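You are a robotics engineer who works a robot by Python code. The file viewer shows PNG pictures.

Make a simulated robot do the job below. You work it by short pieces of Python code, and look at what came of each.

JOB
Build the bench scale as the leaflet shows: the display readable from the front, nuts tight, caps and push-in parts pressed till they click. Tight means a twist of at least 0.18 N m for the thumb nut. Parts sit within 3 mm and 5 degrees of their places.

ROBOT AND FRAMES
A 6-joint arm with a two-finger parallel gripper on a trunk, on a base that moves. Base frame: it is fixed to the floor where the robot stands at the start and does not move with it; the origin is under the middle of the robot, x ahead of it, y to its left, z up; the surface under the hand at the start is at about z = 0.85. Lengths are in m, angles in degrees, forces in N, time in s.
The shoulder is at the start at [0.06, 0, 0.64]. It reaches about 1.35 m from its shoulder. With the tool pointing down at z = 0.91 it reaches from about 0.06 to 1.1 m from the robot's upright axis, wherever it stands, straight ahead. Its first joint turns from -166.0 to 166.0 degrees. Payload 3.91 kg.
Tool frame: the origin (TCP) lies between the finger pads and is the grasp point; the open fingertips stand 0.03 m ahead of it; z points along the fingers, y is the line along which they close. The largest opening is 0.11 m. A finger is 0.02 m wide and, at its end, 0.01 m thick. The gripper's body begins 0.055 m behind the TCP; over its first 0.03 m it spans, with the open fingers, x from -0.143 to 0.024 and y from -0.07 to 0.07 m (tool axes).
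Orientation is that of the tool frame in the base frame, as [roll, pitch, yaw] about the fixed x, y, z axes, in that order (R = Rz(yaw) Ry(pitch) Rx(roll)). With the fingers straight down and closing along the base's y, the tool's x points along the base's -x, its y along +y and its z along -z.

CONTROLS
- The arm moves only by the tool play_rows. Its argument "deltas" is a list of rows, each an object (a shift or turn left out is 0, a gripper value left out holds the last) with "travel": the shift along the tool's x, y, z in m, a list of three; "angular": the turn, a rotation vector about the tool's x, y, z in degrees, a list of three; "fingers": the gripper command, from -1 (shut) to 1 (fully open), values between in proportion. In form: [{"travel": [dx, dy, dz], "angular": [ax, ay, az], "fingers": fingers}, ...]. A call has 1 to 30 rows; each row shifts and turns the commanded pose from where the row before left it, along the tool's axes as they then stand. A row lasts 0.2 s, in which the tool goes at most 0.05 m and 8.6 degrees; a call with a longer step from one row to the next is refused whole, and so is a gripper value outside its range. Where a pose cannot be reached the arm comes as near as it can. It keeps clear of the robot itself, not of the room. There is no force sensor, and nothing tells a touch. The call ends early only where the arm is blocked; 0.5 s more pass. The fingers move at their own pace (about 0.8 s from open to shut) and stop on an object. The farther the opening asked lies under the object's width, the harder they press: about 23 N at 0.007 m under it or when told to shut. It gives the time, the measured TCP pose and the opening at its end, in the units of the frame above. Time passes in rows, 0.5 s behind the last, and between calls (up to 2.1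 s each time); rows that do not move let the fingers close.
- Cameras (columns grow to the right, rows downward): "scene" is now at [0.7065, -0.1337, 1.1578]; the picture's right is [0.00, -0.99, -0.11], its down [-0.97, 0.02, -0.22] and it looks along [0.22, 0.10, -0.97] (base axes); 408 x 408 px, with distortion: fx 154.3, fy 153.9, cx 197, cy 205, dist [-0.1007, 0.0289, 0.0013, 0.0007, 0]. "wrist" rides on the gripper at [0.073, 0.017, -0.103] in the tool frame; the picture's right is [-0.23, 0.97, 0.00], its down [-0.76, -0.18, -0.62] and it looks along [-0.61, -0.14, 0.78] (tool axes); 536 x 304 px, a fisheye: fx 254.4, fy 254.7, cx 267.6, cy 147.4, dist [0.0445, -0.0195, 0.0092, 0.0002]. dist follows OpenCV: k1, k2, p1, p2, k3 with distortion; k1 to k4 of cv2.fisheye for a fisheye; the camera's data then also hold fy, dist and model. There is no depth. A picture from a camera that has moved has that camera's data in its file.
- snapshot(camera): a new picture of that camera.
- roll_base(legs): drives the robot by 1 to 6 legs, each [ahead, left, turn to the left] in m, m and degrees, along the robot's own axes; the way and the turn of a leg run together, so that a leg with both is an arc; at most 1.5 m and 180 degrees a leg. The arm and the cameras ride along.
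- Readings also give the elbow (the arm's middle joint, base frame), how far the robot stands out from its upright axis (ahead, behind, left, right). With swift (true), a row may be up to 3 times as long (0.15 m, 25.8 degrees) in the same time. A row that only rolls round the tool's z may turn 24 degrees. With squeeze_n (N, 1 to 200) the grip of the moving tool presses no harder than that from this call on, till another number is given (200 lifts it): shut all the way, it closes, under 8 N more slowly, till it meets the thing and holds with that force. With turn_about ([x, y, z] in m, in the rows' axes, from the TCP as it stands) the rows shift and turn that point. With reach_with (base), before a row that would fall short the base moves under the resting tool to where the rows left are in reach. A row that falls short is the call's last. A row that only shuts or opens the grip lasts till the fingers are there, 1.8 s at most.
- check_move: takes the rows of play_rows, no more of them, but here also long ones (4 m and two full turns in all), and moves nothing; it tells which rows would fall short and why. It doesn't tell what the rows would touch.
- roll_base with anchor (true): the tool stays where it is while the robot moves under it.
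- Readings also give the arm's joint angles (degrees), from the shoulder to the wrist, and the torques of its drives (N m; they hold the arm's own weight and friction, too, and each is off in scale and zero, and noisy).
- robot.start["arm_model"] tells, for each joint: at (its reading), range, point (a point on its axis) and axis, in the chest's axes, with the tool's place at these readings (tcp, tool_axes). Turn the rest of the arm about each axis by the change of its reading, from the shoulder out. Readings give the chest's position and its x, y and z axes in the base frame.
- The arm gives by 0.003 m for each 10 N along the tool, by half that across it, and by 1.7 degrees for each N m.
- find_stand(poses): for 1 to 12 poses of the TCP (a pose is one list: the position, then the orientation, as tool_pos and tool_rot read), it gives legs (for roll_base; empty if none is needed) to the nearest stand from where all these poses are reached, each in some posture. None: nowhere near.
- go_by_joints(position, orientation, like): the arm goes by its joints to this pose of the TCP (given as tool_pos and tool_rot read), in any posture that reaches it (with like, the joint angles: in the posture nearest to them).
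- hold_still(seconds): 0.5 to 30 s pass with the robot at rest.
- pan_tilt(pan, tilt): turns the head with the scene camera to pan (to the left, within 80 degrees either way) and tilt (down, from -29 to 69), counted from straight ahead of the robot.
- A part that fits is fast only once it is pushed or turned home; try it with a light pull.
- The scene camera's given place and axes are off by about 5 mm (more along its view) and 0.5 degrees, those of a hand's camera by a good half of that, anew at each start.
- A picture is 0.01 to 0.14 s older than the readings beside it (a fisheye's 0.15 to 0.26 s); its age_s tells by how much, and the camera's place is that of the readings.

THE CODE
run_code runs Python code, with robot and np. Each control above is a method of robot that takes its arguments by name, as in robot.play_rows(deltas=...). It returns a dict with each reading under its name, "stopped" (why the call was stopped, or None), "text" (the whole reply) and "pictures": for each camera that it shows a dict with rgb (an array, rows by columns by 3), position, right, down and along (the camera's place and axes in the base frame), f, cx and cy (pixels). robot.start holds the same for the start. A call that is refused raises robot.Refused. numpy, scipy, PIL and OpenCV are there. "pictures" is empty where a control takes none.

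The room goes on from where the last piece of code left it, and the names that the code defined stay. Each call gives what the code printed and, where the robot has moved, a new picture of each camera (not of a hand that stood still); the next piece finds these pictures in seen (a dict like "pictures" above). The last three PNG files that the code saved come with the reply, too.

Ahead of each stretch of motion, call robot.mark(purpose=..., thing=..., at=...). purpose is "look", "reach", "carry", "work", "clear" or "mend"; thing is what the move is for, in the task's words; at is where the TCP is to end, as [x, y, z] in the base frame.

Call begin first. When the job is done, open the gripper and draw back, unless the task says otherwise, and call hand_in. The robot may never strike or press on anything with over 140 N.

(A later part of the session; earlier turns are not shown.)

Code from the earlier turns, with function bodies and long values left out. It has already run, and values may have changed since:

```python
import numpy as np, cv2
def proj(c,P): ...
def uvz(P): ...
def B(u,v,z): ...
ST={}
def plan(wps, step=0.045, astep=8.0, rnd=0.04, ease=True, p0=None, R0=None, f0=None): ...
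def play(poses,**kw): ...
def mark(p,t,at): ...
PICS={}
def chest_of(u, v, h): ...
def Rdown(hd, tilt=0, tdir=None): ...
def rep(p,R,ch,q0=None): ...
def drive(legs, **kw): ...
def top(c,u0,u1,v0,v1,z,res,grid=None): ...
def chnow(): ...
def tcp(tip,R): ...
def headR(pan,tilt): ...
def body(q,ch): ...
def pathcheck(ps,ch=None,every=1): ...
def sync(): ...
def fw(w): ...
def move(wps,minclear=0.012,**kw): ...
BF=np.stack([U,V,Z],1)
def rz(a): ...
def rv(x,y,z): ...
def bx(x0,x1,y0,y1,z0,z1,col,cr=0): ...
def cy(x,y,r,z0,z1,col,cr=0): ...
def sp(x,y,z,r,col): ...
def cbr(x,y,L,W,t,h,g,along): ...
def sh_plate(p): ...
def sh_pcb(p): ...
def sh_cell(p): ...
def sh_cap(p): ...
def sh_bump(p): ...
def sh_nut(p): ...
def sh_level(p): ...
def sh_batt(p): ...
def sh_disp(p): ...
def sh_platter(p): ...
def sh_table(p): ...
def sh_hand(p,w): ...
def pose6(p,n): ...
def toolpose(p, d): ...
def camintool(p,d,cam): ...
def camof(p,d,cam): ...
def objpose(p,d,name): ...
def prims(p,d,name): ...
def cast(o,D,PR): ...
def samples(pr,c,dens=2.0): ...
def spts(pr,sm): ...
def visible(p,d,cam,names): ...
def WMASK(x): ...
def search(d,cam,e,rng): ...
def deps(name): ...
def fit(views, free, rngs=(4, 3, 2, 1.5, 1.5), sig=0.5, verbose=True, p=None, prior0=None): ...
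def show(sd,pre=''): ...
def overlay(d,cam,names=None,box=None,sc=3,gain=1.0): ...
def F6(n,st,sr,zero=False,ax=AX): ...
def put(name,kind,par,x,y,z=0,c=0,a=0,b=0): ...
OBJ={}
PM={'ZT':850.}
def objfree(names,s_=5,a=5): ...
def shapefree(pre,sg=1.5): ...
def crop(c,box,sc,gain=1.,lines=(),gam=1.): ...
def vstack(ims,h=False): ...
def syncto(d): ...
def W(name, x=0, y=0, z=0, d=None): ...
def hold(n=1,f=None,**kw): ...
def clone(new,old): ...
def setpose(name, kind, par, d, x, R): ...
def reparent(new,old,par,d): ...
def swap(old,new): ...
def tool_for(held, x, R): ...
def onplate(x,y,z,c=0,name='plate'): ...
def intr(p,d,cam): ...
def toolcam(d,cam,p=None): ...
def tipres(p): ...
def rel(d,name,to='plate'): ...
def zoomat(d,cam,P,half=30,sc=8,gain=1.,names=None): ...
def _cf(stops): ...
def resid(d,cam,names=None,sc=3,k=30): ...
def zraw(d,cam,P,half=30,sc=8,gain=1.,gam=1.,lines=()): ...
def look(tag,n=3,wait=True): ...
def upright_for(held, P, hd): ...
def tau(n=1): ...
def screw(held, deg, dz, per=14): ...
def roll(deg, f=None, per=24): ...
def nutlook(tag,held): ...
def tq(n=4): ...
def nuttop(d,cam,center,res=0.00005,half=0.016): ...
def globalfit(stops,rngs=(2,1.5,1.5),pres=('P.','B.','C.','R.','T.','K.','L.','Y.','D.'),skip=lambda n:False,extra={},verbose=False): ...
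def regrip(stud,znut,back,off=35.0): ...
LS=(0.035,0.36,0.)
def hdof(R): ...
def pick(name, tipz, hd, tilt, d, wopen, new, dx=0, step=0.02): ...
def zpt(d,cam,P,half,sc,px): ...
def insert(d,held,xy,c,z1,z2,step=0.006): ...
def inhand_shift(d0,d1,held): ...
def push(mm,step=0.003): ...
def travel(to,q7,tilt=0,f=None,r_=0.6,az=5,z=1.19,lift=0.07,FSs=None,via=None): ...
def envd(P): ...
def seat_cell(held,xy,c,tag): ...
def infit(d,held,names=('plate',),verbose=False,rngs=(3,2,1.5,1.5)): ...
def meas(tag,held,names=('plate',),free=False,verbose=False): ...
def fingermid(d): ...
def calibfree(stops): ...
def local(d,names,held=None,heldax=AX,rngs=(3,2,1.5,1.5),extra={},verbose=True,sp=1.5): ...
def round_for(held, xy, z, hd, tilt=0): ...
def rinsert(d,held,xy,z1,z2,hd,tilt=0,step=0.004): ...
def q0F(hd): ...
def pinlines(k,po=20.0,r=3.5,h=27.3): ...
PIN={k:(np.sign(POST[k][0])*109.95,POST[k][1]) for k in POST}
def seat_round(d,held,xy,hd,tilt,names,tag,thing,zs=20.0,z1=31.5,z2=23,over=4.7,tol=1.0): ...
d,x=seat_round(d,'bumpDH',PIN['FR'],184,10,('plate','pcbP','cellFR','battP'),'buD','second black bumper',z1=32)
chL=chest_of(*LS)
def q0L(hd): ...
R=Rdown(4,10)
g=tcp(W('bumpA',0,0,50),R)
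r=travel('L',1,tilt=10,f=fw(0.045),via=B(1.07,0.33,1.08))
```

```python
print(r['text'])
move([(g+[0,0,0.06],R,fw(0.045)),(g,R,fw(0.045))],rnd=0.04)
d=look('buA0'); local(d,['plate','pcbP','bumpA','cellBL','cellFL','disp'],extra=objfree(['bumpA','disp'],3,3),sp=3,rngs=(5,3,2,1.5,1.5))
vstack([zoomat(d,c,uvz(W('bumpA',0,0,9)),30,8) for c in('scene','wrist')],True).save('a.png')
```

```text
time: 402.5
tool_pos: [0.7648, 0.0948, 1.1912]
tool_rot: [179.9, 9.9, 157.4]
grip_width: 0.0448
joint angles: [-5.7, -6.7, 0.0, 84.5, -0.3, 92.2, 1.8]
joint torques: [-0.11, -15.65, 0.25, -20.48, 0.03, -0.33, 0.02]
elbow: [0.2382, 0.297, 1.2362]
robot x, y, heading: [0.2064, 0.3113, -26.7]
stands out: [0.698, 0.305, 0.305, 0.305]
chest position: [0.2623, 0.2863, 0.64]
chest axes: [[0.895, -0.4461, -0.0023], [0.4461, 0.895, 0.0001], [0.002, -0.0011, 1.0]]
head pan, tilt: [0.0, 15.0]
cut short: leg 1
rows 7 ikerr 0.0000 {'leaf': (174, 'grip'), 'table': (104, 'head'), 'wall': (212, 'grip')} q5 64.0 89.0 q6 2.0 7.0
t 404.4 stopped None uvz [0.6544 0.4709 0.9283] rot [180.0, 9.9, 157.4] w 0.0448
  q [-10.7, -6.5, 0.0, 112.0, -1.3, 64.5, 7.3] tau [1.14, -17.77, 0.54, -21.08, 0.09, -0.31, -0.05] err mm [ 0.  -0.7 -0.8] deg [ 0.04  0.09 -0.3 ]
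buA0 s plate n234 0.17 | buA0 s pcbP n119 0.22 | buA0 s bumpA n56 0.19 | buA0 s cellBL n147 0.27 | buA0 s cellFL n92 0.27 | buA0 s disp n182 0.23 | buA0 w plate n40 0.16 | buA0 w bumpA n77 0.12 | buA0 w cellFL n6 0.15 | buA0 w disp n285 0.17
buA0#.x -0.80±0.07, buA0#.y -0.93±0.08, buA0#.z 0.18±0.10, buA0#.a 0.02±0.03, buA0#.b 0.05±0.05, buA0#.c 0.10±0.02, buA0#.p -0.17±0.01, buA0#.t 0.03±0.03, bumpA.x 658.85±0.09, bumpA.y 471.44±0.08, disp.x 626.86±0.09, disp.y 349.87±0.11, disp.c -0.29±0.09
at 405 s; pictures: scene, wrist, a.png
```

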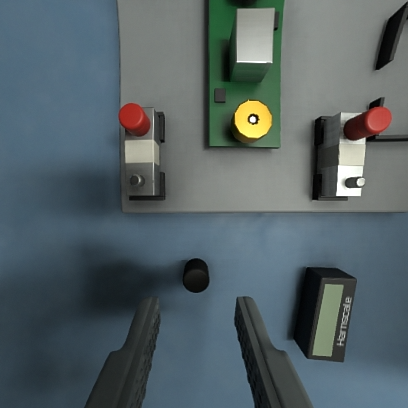

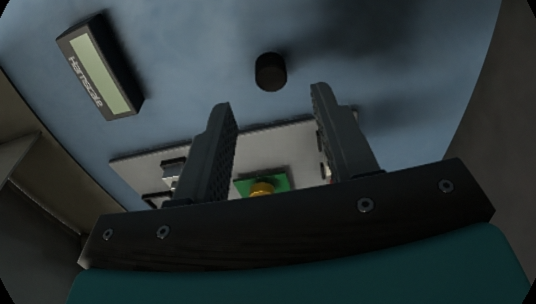

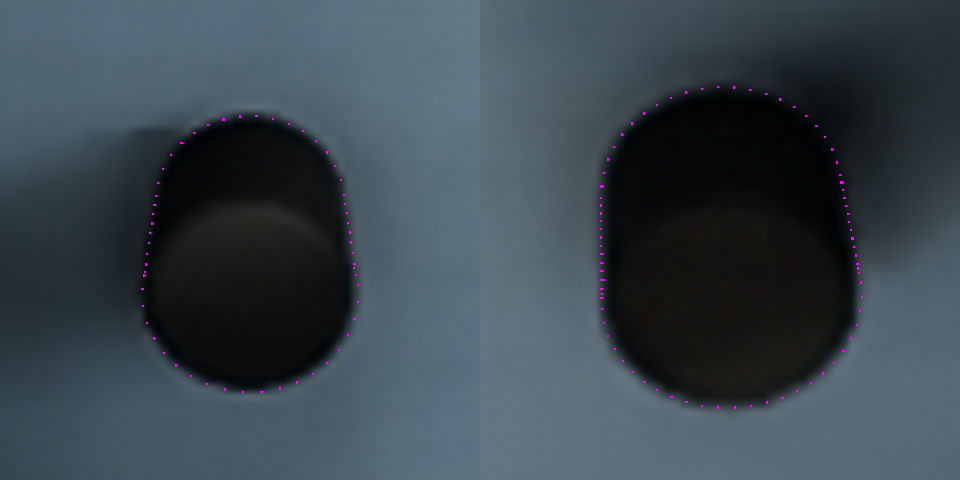

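```python
mark('reach','third black bumper',tcp(W('bumpA',0,0,6.5),Rdown(4,10)))
g,R=pick('bumpA',6.5,4,10,d,0.038,'bumpAH'); PM['bumpAH.c']=0.
p,Rp=round_for('bumpAH',PIN['BL'],35,4,10)
mark('carry','third black bumper',p)
move([(g+[0,0,0.065],R),(p+[0,0,0.02],Rp),(p,Rp)],rnd=0.02)
d,x=meas('buA1','bumpAH',('plate','pcbP','cellBL','battP'),free=True)
vstack([zoomat(d,c,uvz(W('plate',*PIN['BL'],35)),40,6,gain=1.5) for c in('scene','wrist')],True).save('a.png')
keep={k:PM[k] for k in PM if k.startswith('cellBL.')}
sd=local(d,['plate','pcbP','cellBL','battP'],extra={'cellBL.y':.5,'cellBL.x':.5,'cellBL.c':1.},verbose=True,sp=2); PM.update(keep)
```

```text
rows 4 ikerr 0.0000 {'leaf': (188, 'grip'), 'table': (61, 'head'), 'wall': (212, 'grip')} q5 60.0 63.0 q6 7.0 7.0
t 406.1 stopped None uvz [0.6544 0.4736 0.8871] rot [-180.0, 10.3, 157.8] w 0.0375
  q [-10.9, -5.6, 0.0, 115.7, -1.4, 59.6, 7.2] tau [1.13, -17.62, 0.15, -20.56, 0.12, -0.27, -0.03] err mm [1.8 1.9 1.5] deg [-0.11 -0.28  0.1 ]
gripped 0.0206 [-1.1, 0.0, -36.4, -0.0, 10.0, -4.0]
rows 5 ikerr 0.0000 {'leaf': (197, 'grip'), 'table': (85, 'head'), 'wall': (168, 'grip')} q5 62.0 67.0 q6 7.0 10.0
t 408.2 stopped None uvz [0.7296 0.5154 0.931 ] rot [-179.9, 10.0, 157.8] w 0.0206
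  q [-13.6, 1.4, 0.0, 103.5, -1.9, 65.1, 9.9] tau [0.99, -25.38, 0.69, -21.1, 0.06, -0.3, -0.04] err mm [0.5 0.4 0.6] deg [-0.09  0.04  0.08]
buA1 on plate [-109.33  103.28   35.79   -0.14    0.36    0.18] in hand [-0.67, 0.02, -36.32, -0.15, 10.39, 0.0] true-cmd [0.1 0.4 0.6] tau [0.66, -26.56, 0.42, -21.23, 0.02, -0.19, 0.02] w 0.0206
buA1 s plate n334 0.15 | buA1 s pcbP n143 0.18 | buA1 s cellBL n117 0.13 | buA1 s battP n58 0.24 | buA1 w plate n280 0.17 | buA1 w pcbP n26 0.06 | buA1 w cellBL n37 0.31
buA1#.x -0.02±0.06, buA1#.y -0.61±0.06, buA1#.z 0.39±0.10, buA1#.a 0.19±0.03, buA1#.b 0.01±0.04, buA1#.c 0.02±0.02, buA1#.p -0.19±0.01, buA1#.t -0.00±0.02, cellBL.y 102.86±0.06, cellBL.x -89.73±0.10, cellBL.c 180.09±0.15
at 409 s; pictures: scene, wrist, a.png
```

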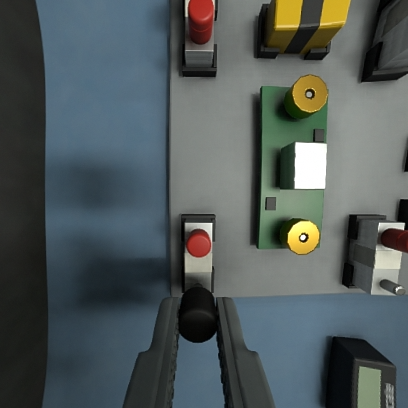

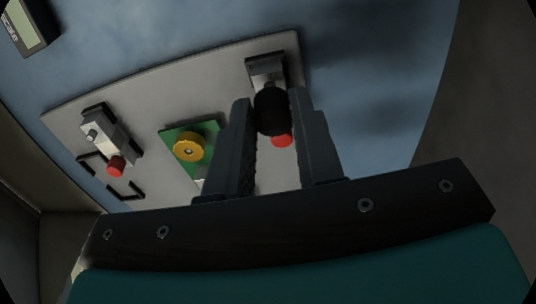

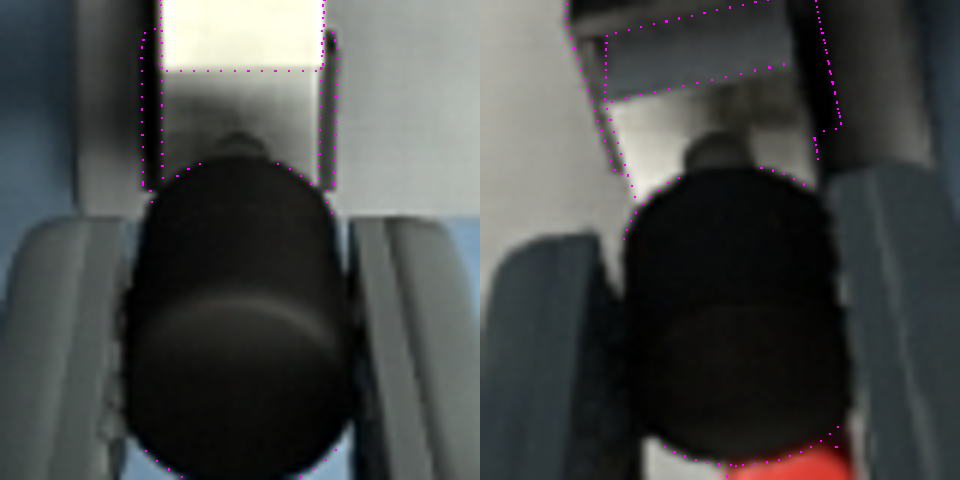

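```python
PIN['BL']=(-109.85,102.85)
d,x=seat_round(d,'bumpAH',PIN['BL'],4,10,('plate','pcbP','cellBL','battP'),'buA','third black bumper',z1=32)
```

```text
rows 5 ikerr 0.0000 {'leaf': (238, 'grip'), 'table': (94, 'head'), 'wall': (169, 'grip')} q5 63.0 64.0 q6 10.0 10.0
buA2 on plate [-110.04  103.58   23.     -0.2    -0.13    0.16] in hand [-0.59, 0.09, -36.41, -0.16, 10.37, 0.0] true-cmd [-0.4  0.7  0.1] tau [0.28, -26.08, 0.45, -20.96, 0.01, -0.21, 0.0] w 0.0206
buA3 on plate [-110.1   102.96   19.85    0.15   -0.04   -0.19] in hand [-0.62, 0.05, -36.38, -0.13, 10.57, 0.0] true-cmd [-0.4  0.1  4.5] tau [0.42, -17.6, 0.36, -16.37, 0.12, -0.43, -0.05] w 0.0205
buA4 on plate [-109.94  103.25   20.2     0.05   -0.02   -0.17] in hand [-0.64, 0.09, -36.26, -0.16, 10.51, 0.0] true-cmd [-0.1  0.4 -1.4] tau [0.54, -26.78, 0.58, -21.99, 0.05, -0.21, -0.03] w 0.0205
at 413 s; pictures: scene, wrist
```

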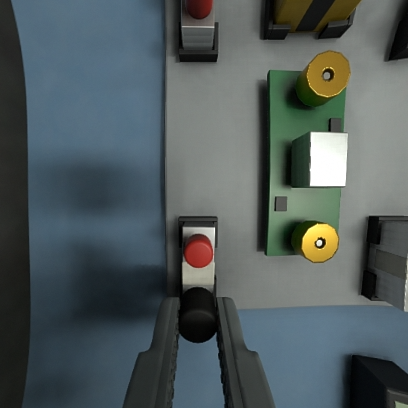

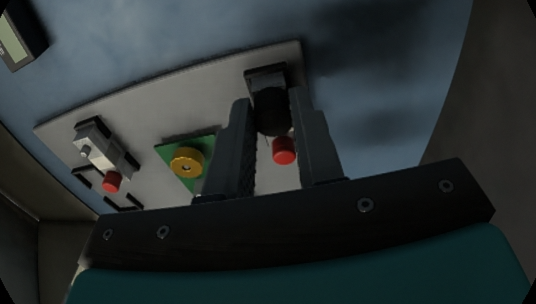

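```python
for hd in (-50,-65,-80):
    R=Rdown(hd,10); g=tcp(W('bumpB',0,0,50),R)
    wps=[(ST['cp']+[0,0,0.055],None,fw(0.036)),(B(0.48,0.36,0.985),Rdown(hd*0.8,10),fw(0.045)),(g+[0,0,0.035],R,fw(0.045)),(g,R,fw(0.045))]
    print(hd); pathcheck(plan(wps,rnd=0.04))
    print(rep(tcp(W('bumpB',0,0,6.5),R),R,chnow()))
```

```text
-50
rows 16 ikerr 0.0000 {'leaf': (29, 'head'), 'table': (104, 'head'), 'wall': (169, 'grip')} q5 66.0 76.0 q6 10.0 41.0
leaf 66 grip table 61 head wall 248 elbow q2 -15 q3 124 q6 11
-65
rows 16 ikerr 0.0000 {'leaf': (39, 'head'), 'table': (104, 'head'), 'wall': (169, 'grip')} q5 66.0 77.0 q6 10.0 53.0
leaf 59 grip table 61 head wall 253 elbow q2 -15 q3 124 q6 28
-80
rows 18 ikerr 0.0000 {'leaf': (50, 'grip'), 'table': (104, 'head'), 'wall': (169, 'grip')} q5 66.0 79.0 q6 10.0 66.0
leaf 61 grip table 61 head wall 258 elbow q2 -14 q3 124 q6 45
at 413 s; pictures: none, as the robot has not moved
```

```python
put('buBL','bump','plate',*PIN['BL'],20.1); swap('bumpAH','buBL')
R=Rdown(-70,10); g=tcp(W('bumpB',0,0,50),R)
mark('clear','bumper on the back-left cell',ST['cp']+[0,0,0.05]); hold(1,fw(0.036))
mark('reach','fourth black bumper',g)
move([(ST['cp']+[0,0,0.055],None,fw(0.036)),(B(0.465,0.35,0.985),Rdown(-60,10),fw(0.045)),(g+[0,0,0.035],R,fw(0.045)),(g,R,fw(0.045))],rnd=0.04,minclear=0.035)
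d=look('buB0'); local(d,['plate','pcbP','bumpB','disp'],extra=objfree(['bumpB'],3,3),sp=2,rngs=(5,3,2,1.5,1.5))
vstack([zoomat(d,c,uvz(W('bumpB',0,0,9)),30,8) for c in('scene','wrist')],True).save('a.png')
```

```text
rows 17 ikerr 0.0000 {'leaf': (54, 'head'), 'table': (104, 'head'), 'wall': (169, 'grip')} q5 66.0 79.0 q6 10.0 60.0
t 418.2 stopped None uvz [0.4501 0.0837 0.9287] rot [-179.9, 9.9, 83.5] w 0.0447
  q [37.5, -16.5, 0.0, 120.6, -5.8, 67.6, 34.4] tau [0.28, -7.03, 0.49, -20.77, -0.15, -0.23, 0.04] err mm [-0.1  1.3 -0.4] deg [ 0.11  0.09 -0.22]
buB0 s bumpB n58 0.06 | buB0 w bumpB n76 0.08
buB0#.x 0.34±1.66, buB0#.y -0.45±1.67, buB0#.z 0.53±0.31, buB0#.a 0.00±0.12, buB0#.b -0.03±0.12, buB0#.c 0.00±0.12, buB0#.p -0.29±0.03, buB0#.t -0.02±0.09, bumpB.x 451.77±1.67, bumpB.y 78.73±1.67
at 419 s; pictures: scene, wrist, a.png
```

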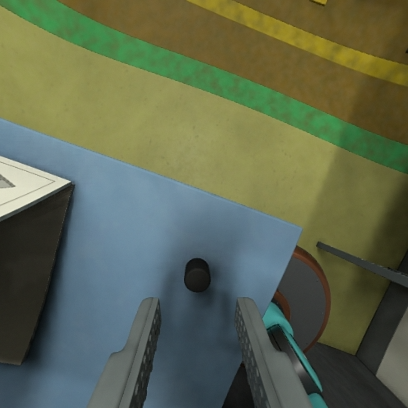

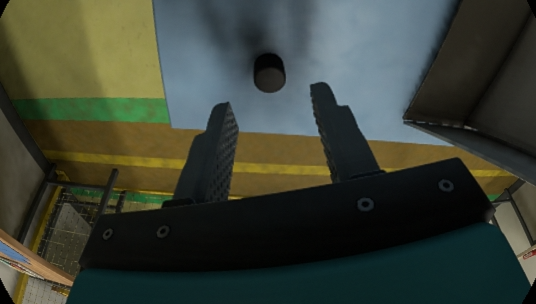

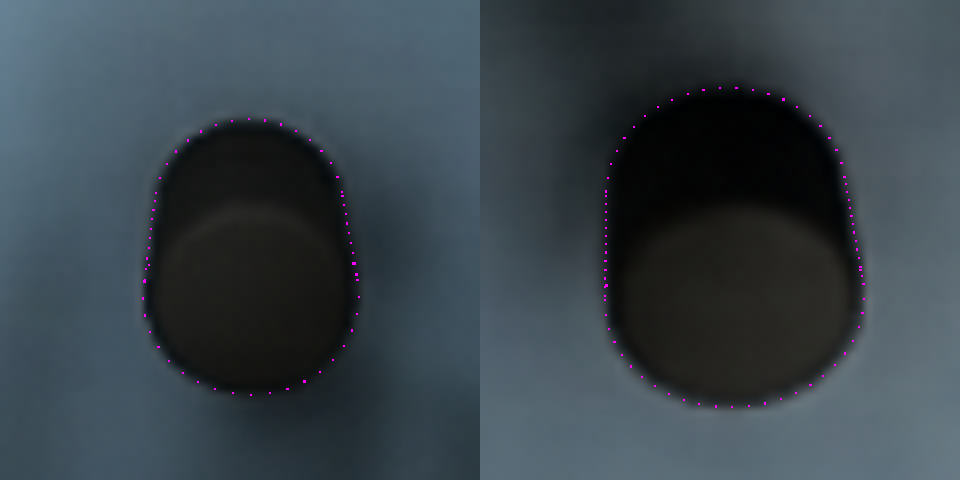

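```python
mark('reach','fourth black bumper',tcp(W('bumpB',0,0,6.5),Rdown(-70,10)))
g,R=pick('bumpB',6.5,-70,10,d,0.038,'bumpBH'); PM['bumpBH.c']=0.
p,Rp=round_for('bumpBH',PIN['FL'],35,4,10)
mark('carry','fourth black bumper',p)
move([(g+[0,0,0.07],R),(B(0.465,0.345,0.965),Rdown(-55,10)),(p+[0,0,0.03],Rp),(p,Rp)],rnd=0.04,minclear=0.035)
d,x=meas('buB1','bumpBH',('plate','pcbP','cellFL','battP'),free=True)
vstack([zoomat(d,c,uvz(W('plate',*PIN['FL'],35)),40,6,gain=1.5) for c in('scene','wrist')],True).save('a.png')
keep={k:PM[k] for k in PM if k.startswith('cellFL.')}
sd=local(d,['plate','pcbP','cellFL','battP'],extra={'cellFL.y':.5,'cellFL.x':.5,'cellFL.c':1.},verbose=True,sp=2); PM.update(keep)
```

```text
rows 4 ikerr 0.0000 {'leaf': (59, 'grip'), 'table': (61, 'head'), 'wall': (251, 'elbow')} q5 63.0 66.0 q6 35.0 35.0
t 420.0 stopped None uvz [0.4504 0.0843 0.886 ] rot [-179.8, 9.9, 83.5] w 0.0385
  q [37.6, -15.5, 0.0, 124.5, -6.1, 62.7, 34.9] tau [1.06, -8.07, 0.61, -20.74, -0.05, -0.23, -0.03] err mm [0.6 0.4 0.4] deg [ 0.12  0.18 -0.23]
gripped 0.0209 [-1.1, -0.0, -36.4, -0.0, 10.0, 70.0]
rows 16 ikerr 0.0000 {'leaf': (52, 'head'), 'table': (88, 'head'), 'wall': (243, 'elbow')} q5 65.0 76.0 q6 -5.0 54.0
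t 424.3 stopped None uvz [0.7389 0.3667 0.9311] rot [-179.9, 10.2, 157.7] w 0.0209
  q [0.7, 0.7, 0.0, 104.2, 0.9, 64.7, -5.2] tau [0.69, -24.94, 0.6, -21.23, -0.04, -0.3, 0.07] err mm [-0.1  1.7  0.7] deg [-0.17 -0.15 -0.02]
buB1 on plate [-109.67  -46.94   35.38    0.01   -0.06    0.  ] in hand [-0.94, 0.05, -36.35, -0.12, 10.17, 0.0] true-cmd [-0.   0.   0.3] tau [0.28, -25.2, 0.4, -21.59, 0.01, -0.16, 0.04] w 0.0209
buB1 s plate n632 0.13 | buB1 s pcbP n137 0.17 | buB1 s cellFL n118 0.22 | buB1 s battP n60 0.41 | buB1 w plate n227 0.15 | buB1 w pcbP n64 0.18 | buB1 w cellFL n36 0.32
buB1#.x 0.89±0.05, buB1#.y -1.32±0.05, buB1#.z -0.14±0.08, buB1#.a 0.18±0.03, buB1#.b 0.00±0.04, buB1#.c 0.13±0.01, buB1#.p -0.20±0.01, buB1#.t 0.01±0.02, cellFL.y -46.92±0.05, cellFL.x -89.59±0.11, cellFL.c 180.05±0.14
at 425 s; pictures: scene, wrist, a.png
```

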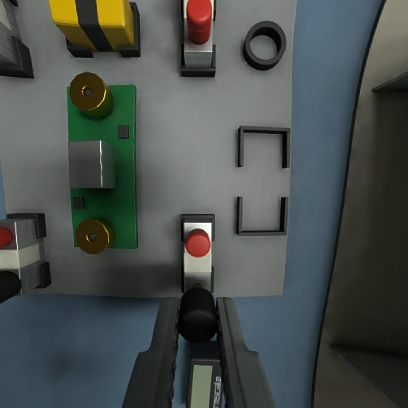

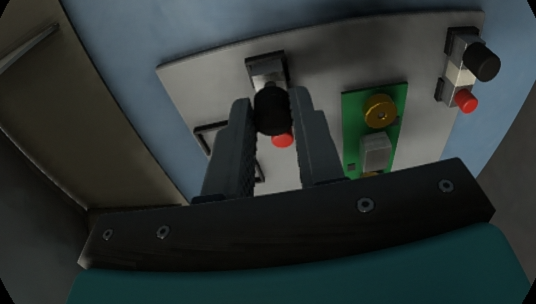

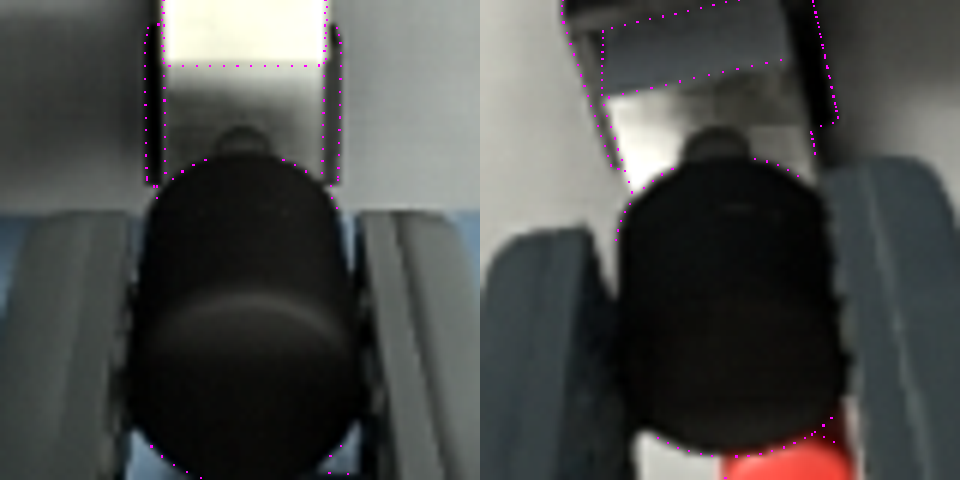

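```python
PIN['FL']=(-109.85,-47.0)
d,x=seat_round(d,'bumpBH',PIN['FL'],4,10,('plate','pcbP','cellFL','battP'),'buB','fourth black bumper',z1=32)
```

```text
rows 5 ikerr 0.0000 {'leaf': (98, 'grip'), 'table': (94, 'head'), 'wall': (318, 'grip')} q5 63.0 64.0 q6 -5.0 -5.0
buB2 on plate [-110.18  -47.24   22.4     0.04   -0.19    0.  ] in hand [-1.02, 0.05, -36.41, -0.06, 10.02, 0.0] true-cmd [-0.3 -0.2 -0.5] tau [0.8, -25.08, 0.56, -21.26, 0.11, -0.18, -0.02] w 0.0209
buB3 on plate [-109.74  -47.23   19.82    0.03   -0.12   -0.01] in hand [-1.03, 0.07, -36.35, -0.11, 10.11, 0.0] true-cmd [ 0.  -0.3  4.4] tau [0.45, -17.05, 0.65, -13.84, -0.12, 0.36, 0.02] w 0.0209
buB4 on plate [-109.82  -47.3    20.81   -0.11    0.55   -0.04] in hand [-1.03, 0.14, -36.39, -0.2, 10.3, 0.0] true-cmd [ 0.2 -0.4 -0.6] tau [0.88, -28.8, 0.1, -22.62, 0.13, -0.37, 0.0] w 0.0209
at 430 s; pictures: scene, wrist
```

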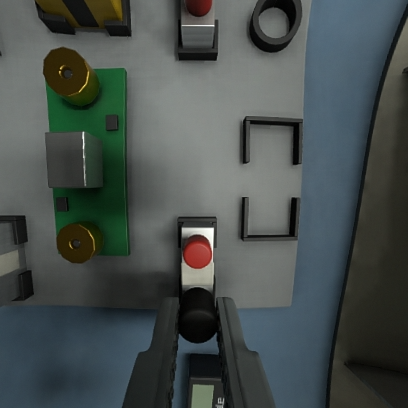

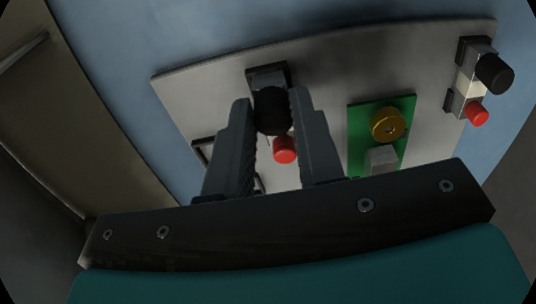

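```python
keep={k:PM[k] for k in PM if k.startswith('cellFL.')}
for tag in ('buB2','buB3','buB4'):
    d_=PICS[tag]; PM.update(keep)
    sd=local(d_,['plate','pcbP','cellFL','battP'],extra={'cellFL.z':1.,'cellFL.b':2.,'cellFL.y':.5,'cellFL.x':.5},verbose=False,sp=2)
    print(tag,[ (a,round(float(PM['cellFL.'+a]),2),round(float(sd['cellFL.'+a]),2)) for a in 'xyzb'],'pin foot',(uvz(W('cellFL',20,0,20))*1000).round(2))
PM.update(keep)
a=PICS['buB3']; b=PICS['buB4']
ims=[]
for cam in('scene','wrist'):
    P=uvz(W('plate',-100,-47,20)); q=proj(camof(PM,a,cam),P); bx_=(int(q[0])-40,int(q[1])-55,int(q[0])+40,int(q[1])+25)
    ims.append(vstack([crop(camof(PM,x_,cam),bx_,6,1.6) for x_ in (a,b)],True))
vstack(ims).save('a.png')
```

```text
buB2 [('x', -89.7, 0.26), ('y', -46.96, 0.05), ('z', 0.04, 0.23), ('b', -0.0, 0.59)] pin foot [745.18 365.79 879.43]
buB3 [('x', -89.59, 0.22), ('y', -47.09, 0.05), ('z', 0.16, 0.19), ('b', -0.2, 0.56)] pin foot [745.23 365.66 879.48]
buB4 [('x', -89.85, 0.22), ('y', -47.16, 0.06), ('z', 0.69, 0.19), ('b', 0.29, 0.52)] pin foot [745.14 365.58 880.18]
at 430 s; pictures: a.png
```

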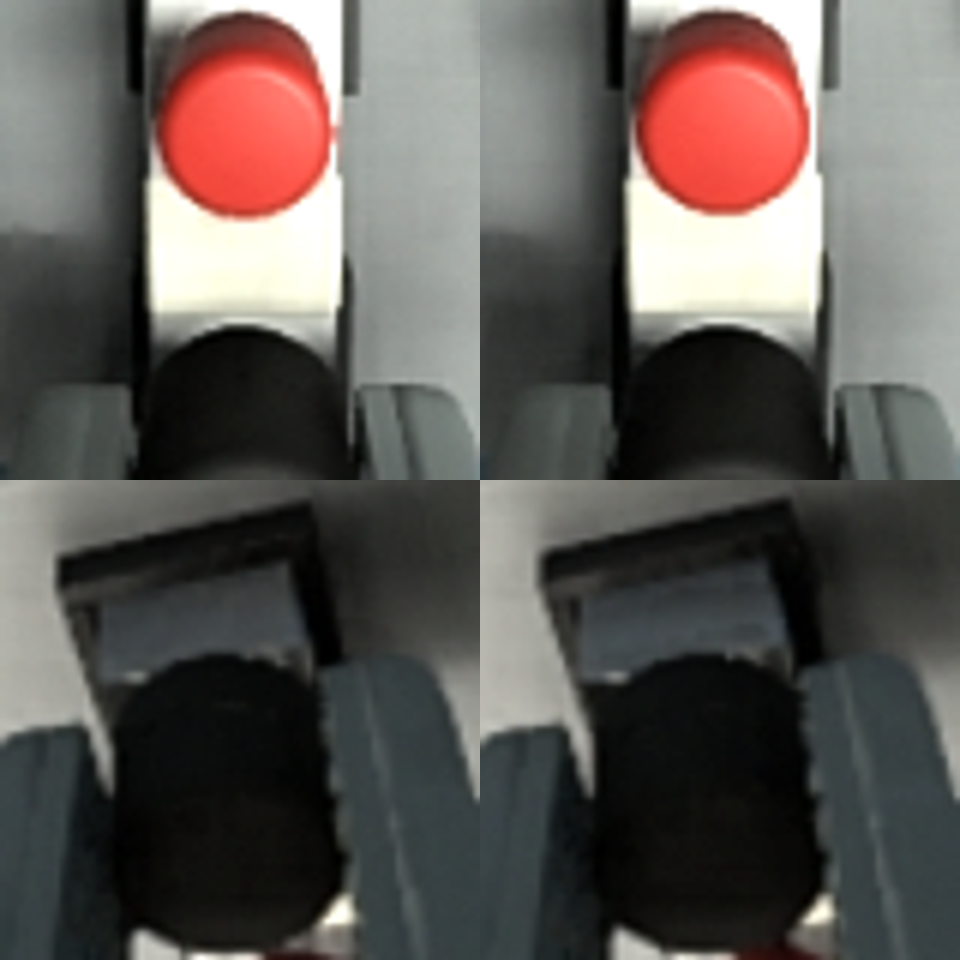

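```python
put('buFL','bump','plate',*PIN['FL'],20.0); swap('bumpBH','buFL')
hdD=PM['disp.c']; R=Rdown(hdD,10); g=tcp(W('disp',0,0,50),R)
mark('clear','bumper on the front-left cell',ST['cp']+[0,0,0.04]); hold(1,fw(0.036))
mark('reach','display',g)
move([(ST['cp']+[0,0,0.045],None,fw(0.036)),(g+[0,0,0.025],R,fw(0.055)),(g,R,fw(0.055))],rnd=0.02)
d=look('di0'); local(d,['plate','pcbP','disp','cellFL','buFL','capFL'],extra={**objfree(['disp'],3,3),**{k:.3 for k in('D.L','D.W','D.H')}},sp=2,rngs=(4,3,2,1.5,1.5))
vstack([zoomat(d,c,uvz(W('disp',0,0,9)),65,5,gain=1.5) for c in('scene','wrist')],True).save('a.png')
```

```text
rows 5 ikerr 0.0000 {'leaf': (77, 'grip'), 'table': (104, 'head'), 'wall': (318, 'grip')} q5 65.0 67.0 q6 -5.0 -3.0
t 432.6 stopped None uvz [0.6219 0.3506 0.9303] rot [180.0, 10.2, 153.6] w 0.055
  q [2.6, -10.4, 0.0, 115.4, 0.6, 64.7, -2.9] tau [0.45, -14.05, 0.23, -21.61, -0.01, -0.2, 0.0] err mm [0.6 0.6 1.2] deg [-0.09 -0.18  0.19]
di0 s plate n225 0.13 | di0 s pcbP n53 0.96 | di0 s disp n239 0.13 | di0 s cellFL n51 0.19 | di0 s buFL n67 0.09 | di0 s capFL n47 0.24 | di0 w plate n86 0.42 | di0 w disp n262 0.16 | di0 w cellFL n2 0.12
di0#.x 0.66±0.10, di0#.y -1.17±0.10, di0#.z 0.26±0.16, di0#.a 0.12±0.03, di0#.b 0.08±0.06, di0#.c 0.11±0.03, di0#.p -0.25±0.01, di0#.t 0.06±0.03, disp.x 626.84±0.09, disp.y 350.24±0.09, disp.c -0.28±0.07, D.L 39.11±0.08, D.W 16.64±0.04, D.H 19.69±0.17
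at 433 s; pictures: scene, wrist, a.png
```

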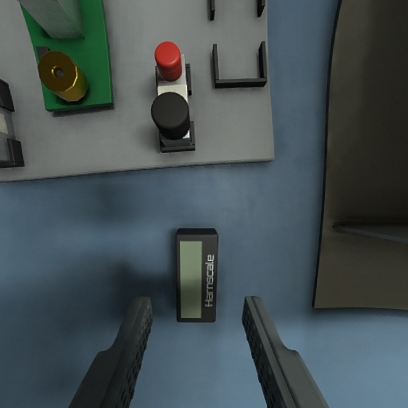

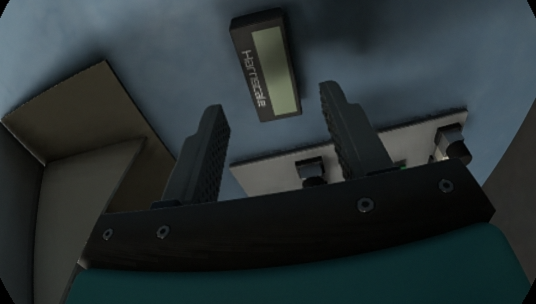

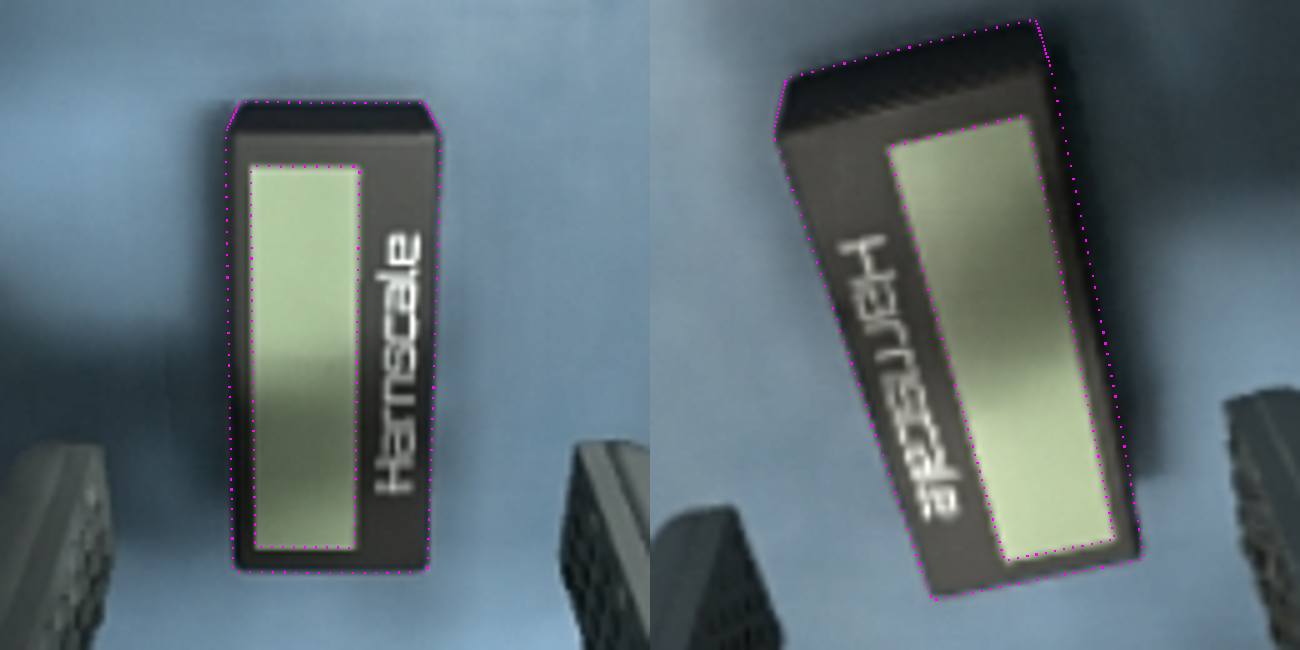

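```python
hdD=PM['disp.c']
mark('reach','display',tcp(W('disp',0,0,9),Rdown(hdD,10)))
g,R=pick('disp',9,hdD,10,d,0.05,'dispH',dx=0.9)
DXY=(-29.95,-100.04)
p,Rp=tool_for('dispH',*onplate(*DXY,15,0))
mark('carry','display',p)
wps=[(g+[0,0,0.07],R),(p+[0,0,0.05],Rp),(p,Rp)]
# display's lowest height over the bumper on the way
ps=plan(wps,rnd=0.025); print([tuple((uvz(x[0])*1000).round()) for x in ps])
move(wps,rnd=0.025)
d,x=meas('di1','dispH',('plate','pcbP','cellFL','cellFR'),free=True,verbose=True)
vstack([zoomat(d,c,uvz(W('plate',*DXY,15)),75,4,gain=1.5) for c in('scene','wrist')],True).save('a.png')
```

```text
rows 4 ikerr 0.0000 {'leaf': (81, 'grip'), 'table': (63, 'head'), 'wall': (322, 'elbow')} q5 60.0 64.0 q6 -3.0 -3.0
t 434.4 stopped None uvz [0.6214 0.3503 0.8865] rot [179.9, 10.0, 153.2] w 0.0501
  q [2.5, -9.5, 0.0, 119.2, 0.5, 60.2, -2.3] tau [0.43, -14.32, 0.65, -20.83, 0.1, -0.24, 0.01] err mm [-1.   0.5 -1.6] deg [ 0.09 -0.04 -0.21]
gripped 0.0331 [-2.4, 0.0, -38.7, -0.0, 10.0, 0.0]
[(np.float64(623.0), np.float64(350.0), np.float64(914.0)), (np.float64(632.0), np.float64(349.0), np.float64(955.0)), (np.float64(675.0), np.float64(342.0), np.float64(959.0)), (np.float64(718.0), np.float64(335.0), np.float64(960.0)), (np.float64(761.0), np.float64(328.0), np.float64(961.0)), (np.float64(804.0), np.float64(321.0), np.float64(962.0)), (np.float64(824.0), np.float64(318.0), np.float64(930.0)), (np.float64(824.0), np.float64(318.0), np.float64(913.0))]
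rows 8 ikerr 0.0000 {'leaf': (45, 'grip'), 'table': (88, 'head'), 'wall': (322, 'elbow')} q5 63.0 69.0 q6 -9.0 -3.0
t 437.6 stopped None uvz [0.8237 0.3175 0.9122] rot [-180.0, 9.8, 157.5] w 0.0331
  q [4.8, 9.2, 0.0, 96.1, 1.6, 64.8, -9.3] tau [0.51, -33.62, 0.44, -21.64, 0.2, -0.25, 0.04] err mm [-0.7 -0.3 -0.7] deg [ 0.08  0.18 -0.21]
di1 s plate n407 0.16 | di1 s pcbP n42 0.25 | di1 s cellFL n13 0.13 | di1 s cellFR n115 0.54 | di1 s dispH n208 0.23 | di1 w plate n198 0.20 | di1 w pcbP n120 0.46 | di1 w cellFL n37 0.35 | di1 w dispH n269 0.18
di1#.x -1.42±0.05, di1#.y -0.99±0.05, di1#.z 0.20±0.08, di1#.a 0.04±0.04, di1#.b -0.04±0.04, di1#.c 0.13±0.02, di1#.p -0.26±0.01, di1#.t -0.03±0.02, dispH.x -1.46±0.05, dispH.z -38.55±0.05, dispH.b 9.97±0.06, dispH.y 0.14±0.04, dispH.a -0.05±0.10, dispH.c 0.04±0.04
di1 on plate [ -31.07 -101.37   14.66   -0.11    0.22   -0.17] in hand [-1.46, 0.14, -38.55, -0.05, 9.97, 0.04] true-cmd [-1.8 -1.5 -0.6] tau [0.73, -34.24, 0.43, -22.02, 0.13, -0.2, 0.03] w 0.0331
at 438 s; pictures: scene, wrist, a.png
```

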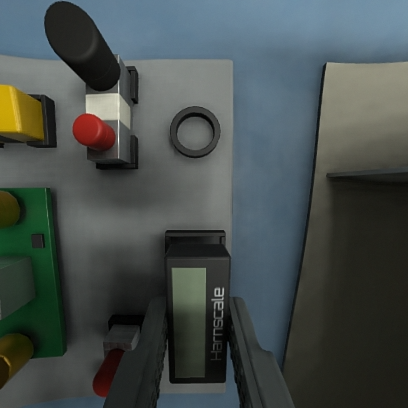

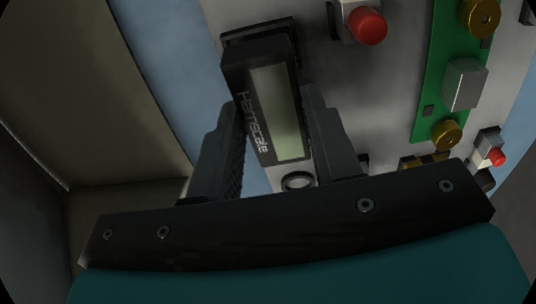

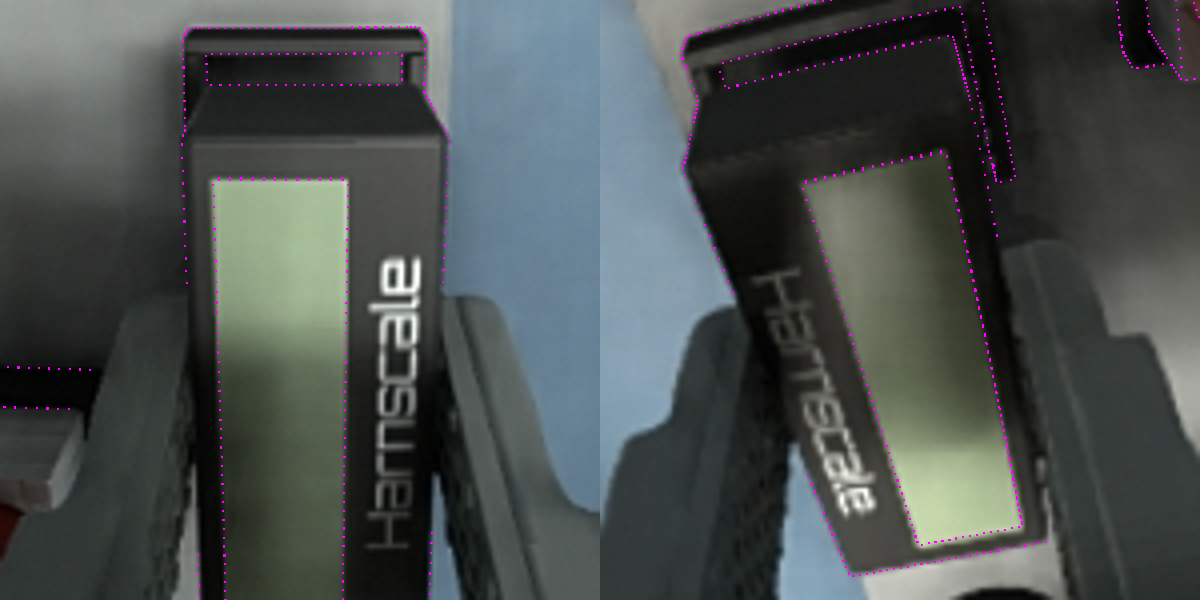

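```python
mark('carry','display',tool_for('dispH',*onplate(*DXY,0,0))[0])
syncto(d); p1,R1=tool_for('dispH',*onplate(*DXY,8.5,0)); play(plan([(p1,R1)],step=0.004))
d,x=meas('di2','dispH',('plate','pcbP','cellFL'),free=True)
vstack([zoomat(d,c,uvz(W('plate',*DXY,15)),75,4,gain=1.8) for c in('scene','wrist')],True).save('a.png')
```

```text
di2 on plate [-29.12 -99.87   8.32   0.08   0.26  -0.17] in hand [-1.54, 0.11, -38.36, -0.04, 9.98, 0.02] true-cmd [ 1.1  0.3 -0.3] tau [0.98, -34.12, 0.52, -21.23, 0.17, -0.29, -0.05] w 0.0331
at 439 s; pictures: scene, wrist, a.png
```

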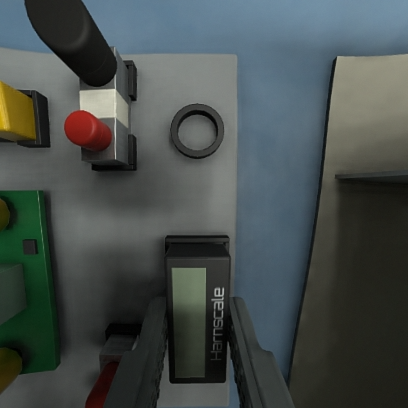

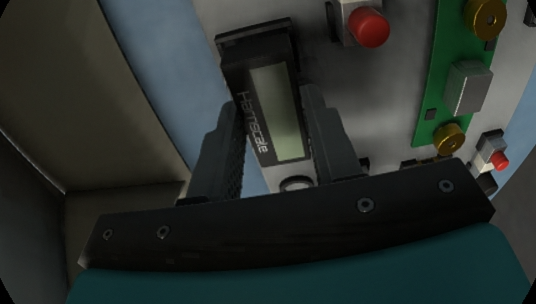

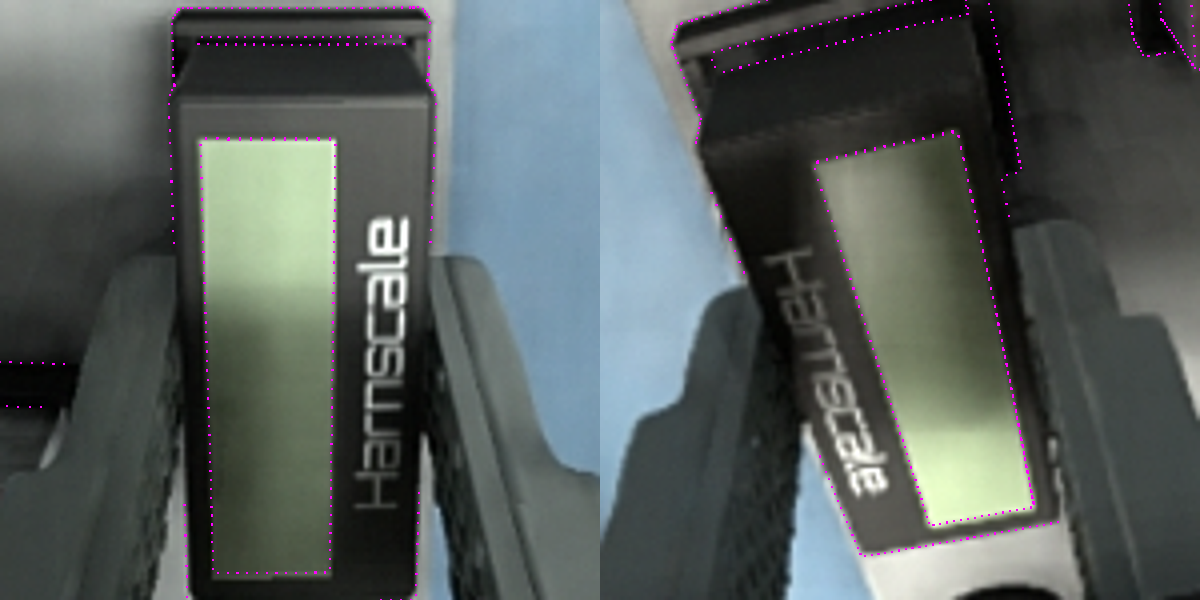

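```python
tx=(DXY[0]+0.2,DXY[1]+0.03)
insert(d,'dispH',tx,-0.04,8.0,4.0,step=0.003)
d,x=meas('di3','dispH',('plate','pcbP','cellFL'),free=True)
vstack([zoomat(d,c,uvz(W('plate',*DXY,15)),75,4,gain=1.8) for c in('scene','wrist')],True).save('a.png')
```

```text
rows 4 ikerr 0.0000 {'leaf': (53, 'wrist'), 'table': (77, 'head'), 'wall': (333, 'upper')} q5 63.0 64.0 q6 -9.0 -9.0
di3 on plate [-29.89 -99.74   5.47   0.05  -0.21  -0.16] in hand [-1.45, 0.13, -38.5, -0.08, 9.94, 0.02] true-cmd [-0.4  0.2  1.6] tau [0.89, -30.47, 0.79, -20.62, 0.14, -0.85, 0.04] w 0.0331
at 441 s; pictures: scene, wrist, a.png
```

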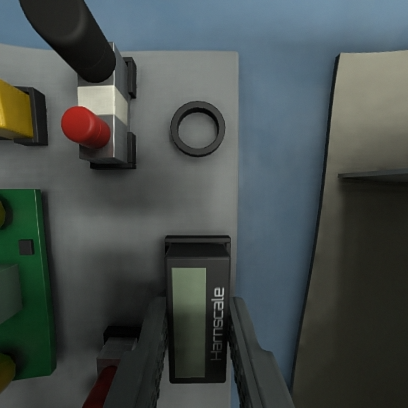

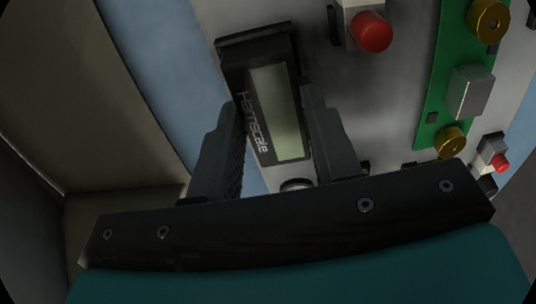

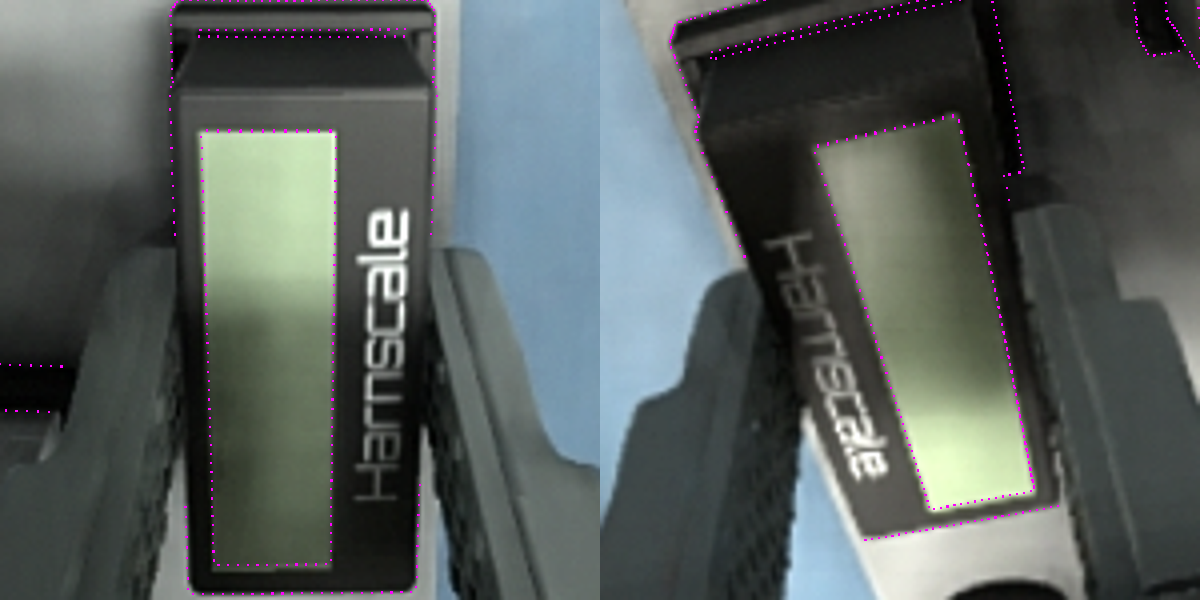

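```python
print([k for k in OBJ if k.endswith('H')])
for t in ('c10a','c10b','c10c','c10d','c10e','c10f','b1','b2','b3','b4'):
    d_=PICS[t]; hs=[n for n in d_['objs'] if n.endswith('H')]
    if hs: print(t,hs,rel(d_,hs[0]),d_['r']['joint torques'])
ims=[]
for cam,P in (('scene',W('plate',DXY[0]+38,DXY[1],6)),('wrist',W('plate',DXY[0]-36,DXY[1],6))):
    ims.append(vstack([zraw(PICS[t],cam,uvz(P),45,7,gain=3,gam=0.8) for t in('di2','di3')],True))
vstack(ims).save('a.png')
```

```text
['pcbH', 'nutBH', 'nutAH', 'battH', 'cellCH', 'cellDH', 'cellBH', 'cellAH', 'capAH', 'capBH', 'capCH', 'capDH', 'bumpCH', 'bumpDH', 'bumpAH', 'bumpBH', 'dispH']
c10a ['cellBH'] [-92.35 -49.95  32.85  -0.31   2.64 179.67] [0.15, -32.48, 0.63, -21.58, 0.13, 0.09, 0.03]
c10b ['cellBH'] [-90.41 -46.93   9.9    0.14   1.97 179.23] [0.57, -32.71, 0.77, -22.0, 0.05, 0.02, -0.06]
c10c ['cellBH'] [-89.86 -47.2    7.33   0.4    2.02 178.77] [0.3, -20.73, 0.89, -11.29, 0.2, 0.48, -0.05]
c10d ['cellBH'] [-89.94 -46.9    8.15   0.27   1.71 178.72] [0.72, -32.43, 0.76, -21.56, 0.09, 0.02, 0.01]
c10e ['cellBH'] [-90.57 -47.02   3.22  -0.2    0.05 180.  ] [0.64, -32.12, 0.34, -21.07, 0.06, -0.07, 0.01]
c10f ['cellBH'] [ -89.79  -47.11   -0.05   -0.29    0.2  -180.  ] [0.65, -29.41, 0.91, -19.1, 0.16, 0.07, 0.06]
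b1 ['battH'] [90.79 25.73 17.03  0.3  -0.07 90.11] [0.72, -57.73, 0.6, -22.16, 0.05, 0.12, -0.05]
b2 ['battH'] [90.61 26.29 16.69  0.52  0.   90.04] [0.82, -58.62, 0.85, -21.24, 0.11, 0.03, 0.02]
b3 ['battH'] [89.89 27.64  3.33  0.26  0.05 90.05] [1.79, -49.19, 0.68, -16.58, -0.28, -0.32, 0.04]
b4 ['battH'] [89.78 27.55 -0.2   0.16  0.02 90.01] [3.39, -48.95, 0.66, -17.26, -0.61, -1.19, -0.04]
at 441 s; pictures: a.png
```

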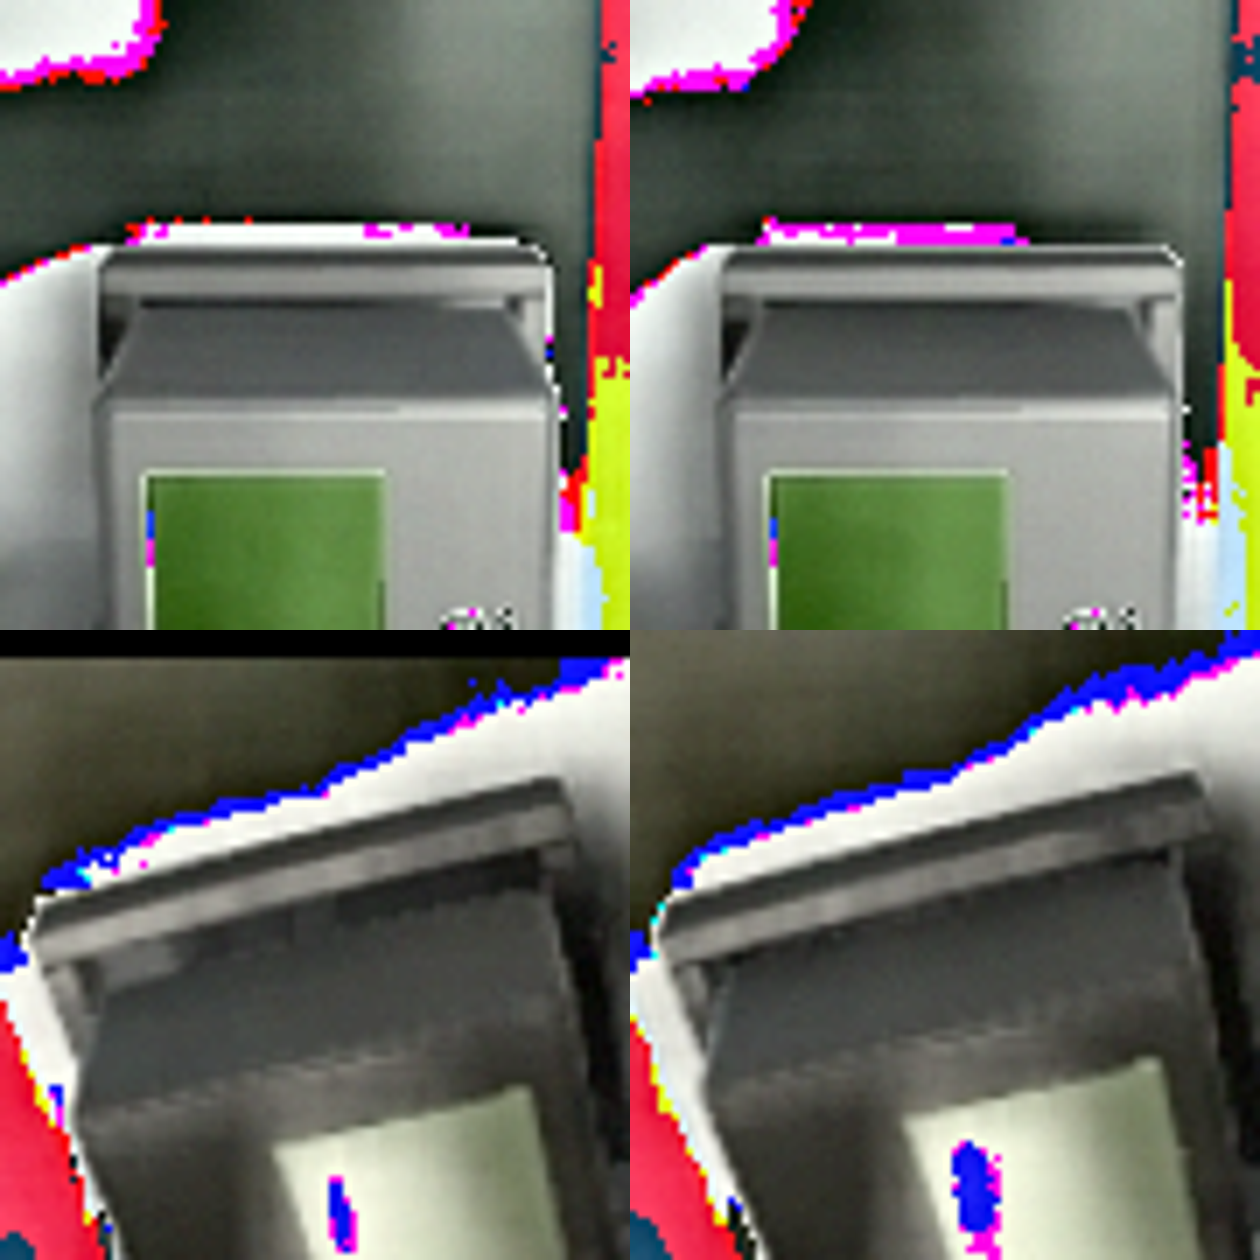

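```python
p1,R1=tool_for('dispH',*onplate(DXY[0]+0.1,DXY[1]-0.1,6.6,0.05))
# keep the commanded frame; the true pose was offset by the contact force only
print((uvz(p1-ST['cp'])*1000).round(2))
mark('carry','display',tool_for('dispH',*onplate(*DXY,0,0))[0])
play([(p1,R1,-1),(p1,R1,-1),(p1-[0,0,0.002],R1,-1),(p1-[0,0,0.004],R1,-1)])
d,x=meas('di4','dispH',('plate','pcbP','cellFL'),free=True)
ims=[]
for cam,P in (('scene',W('plate',DXY[0]+38,DXY[1],6)),('wrist',W('plate',DXY[0]-36,DXY[1],6))):
    ims.append(vstack([zraw(PICS[t],cam,uvz(P),45,6,gain=2.5,gam=0.8) for t in('di3','di4')],True))
vstack(ims).save('a.png')
```

```text
[-0.18 -0.2   2.73]
di4 on plate [ -29.91 -100.17    4.81    0.1    -0.15    0.39] in hand [-1.46, 0.12, -38.46, -0.07, 9.96, 0.03] true-cmd [-0.1 -0.1  2.2] tau [0.92, -28.62, 0.32, -19.36, 0.17, -0.78, -0.01] w 0.0331
at 443 s; pictures: scene, wrist, a.png
```

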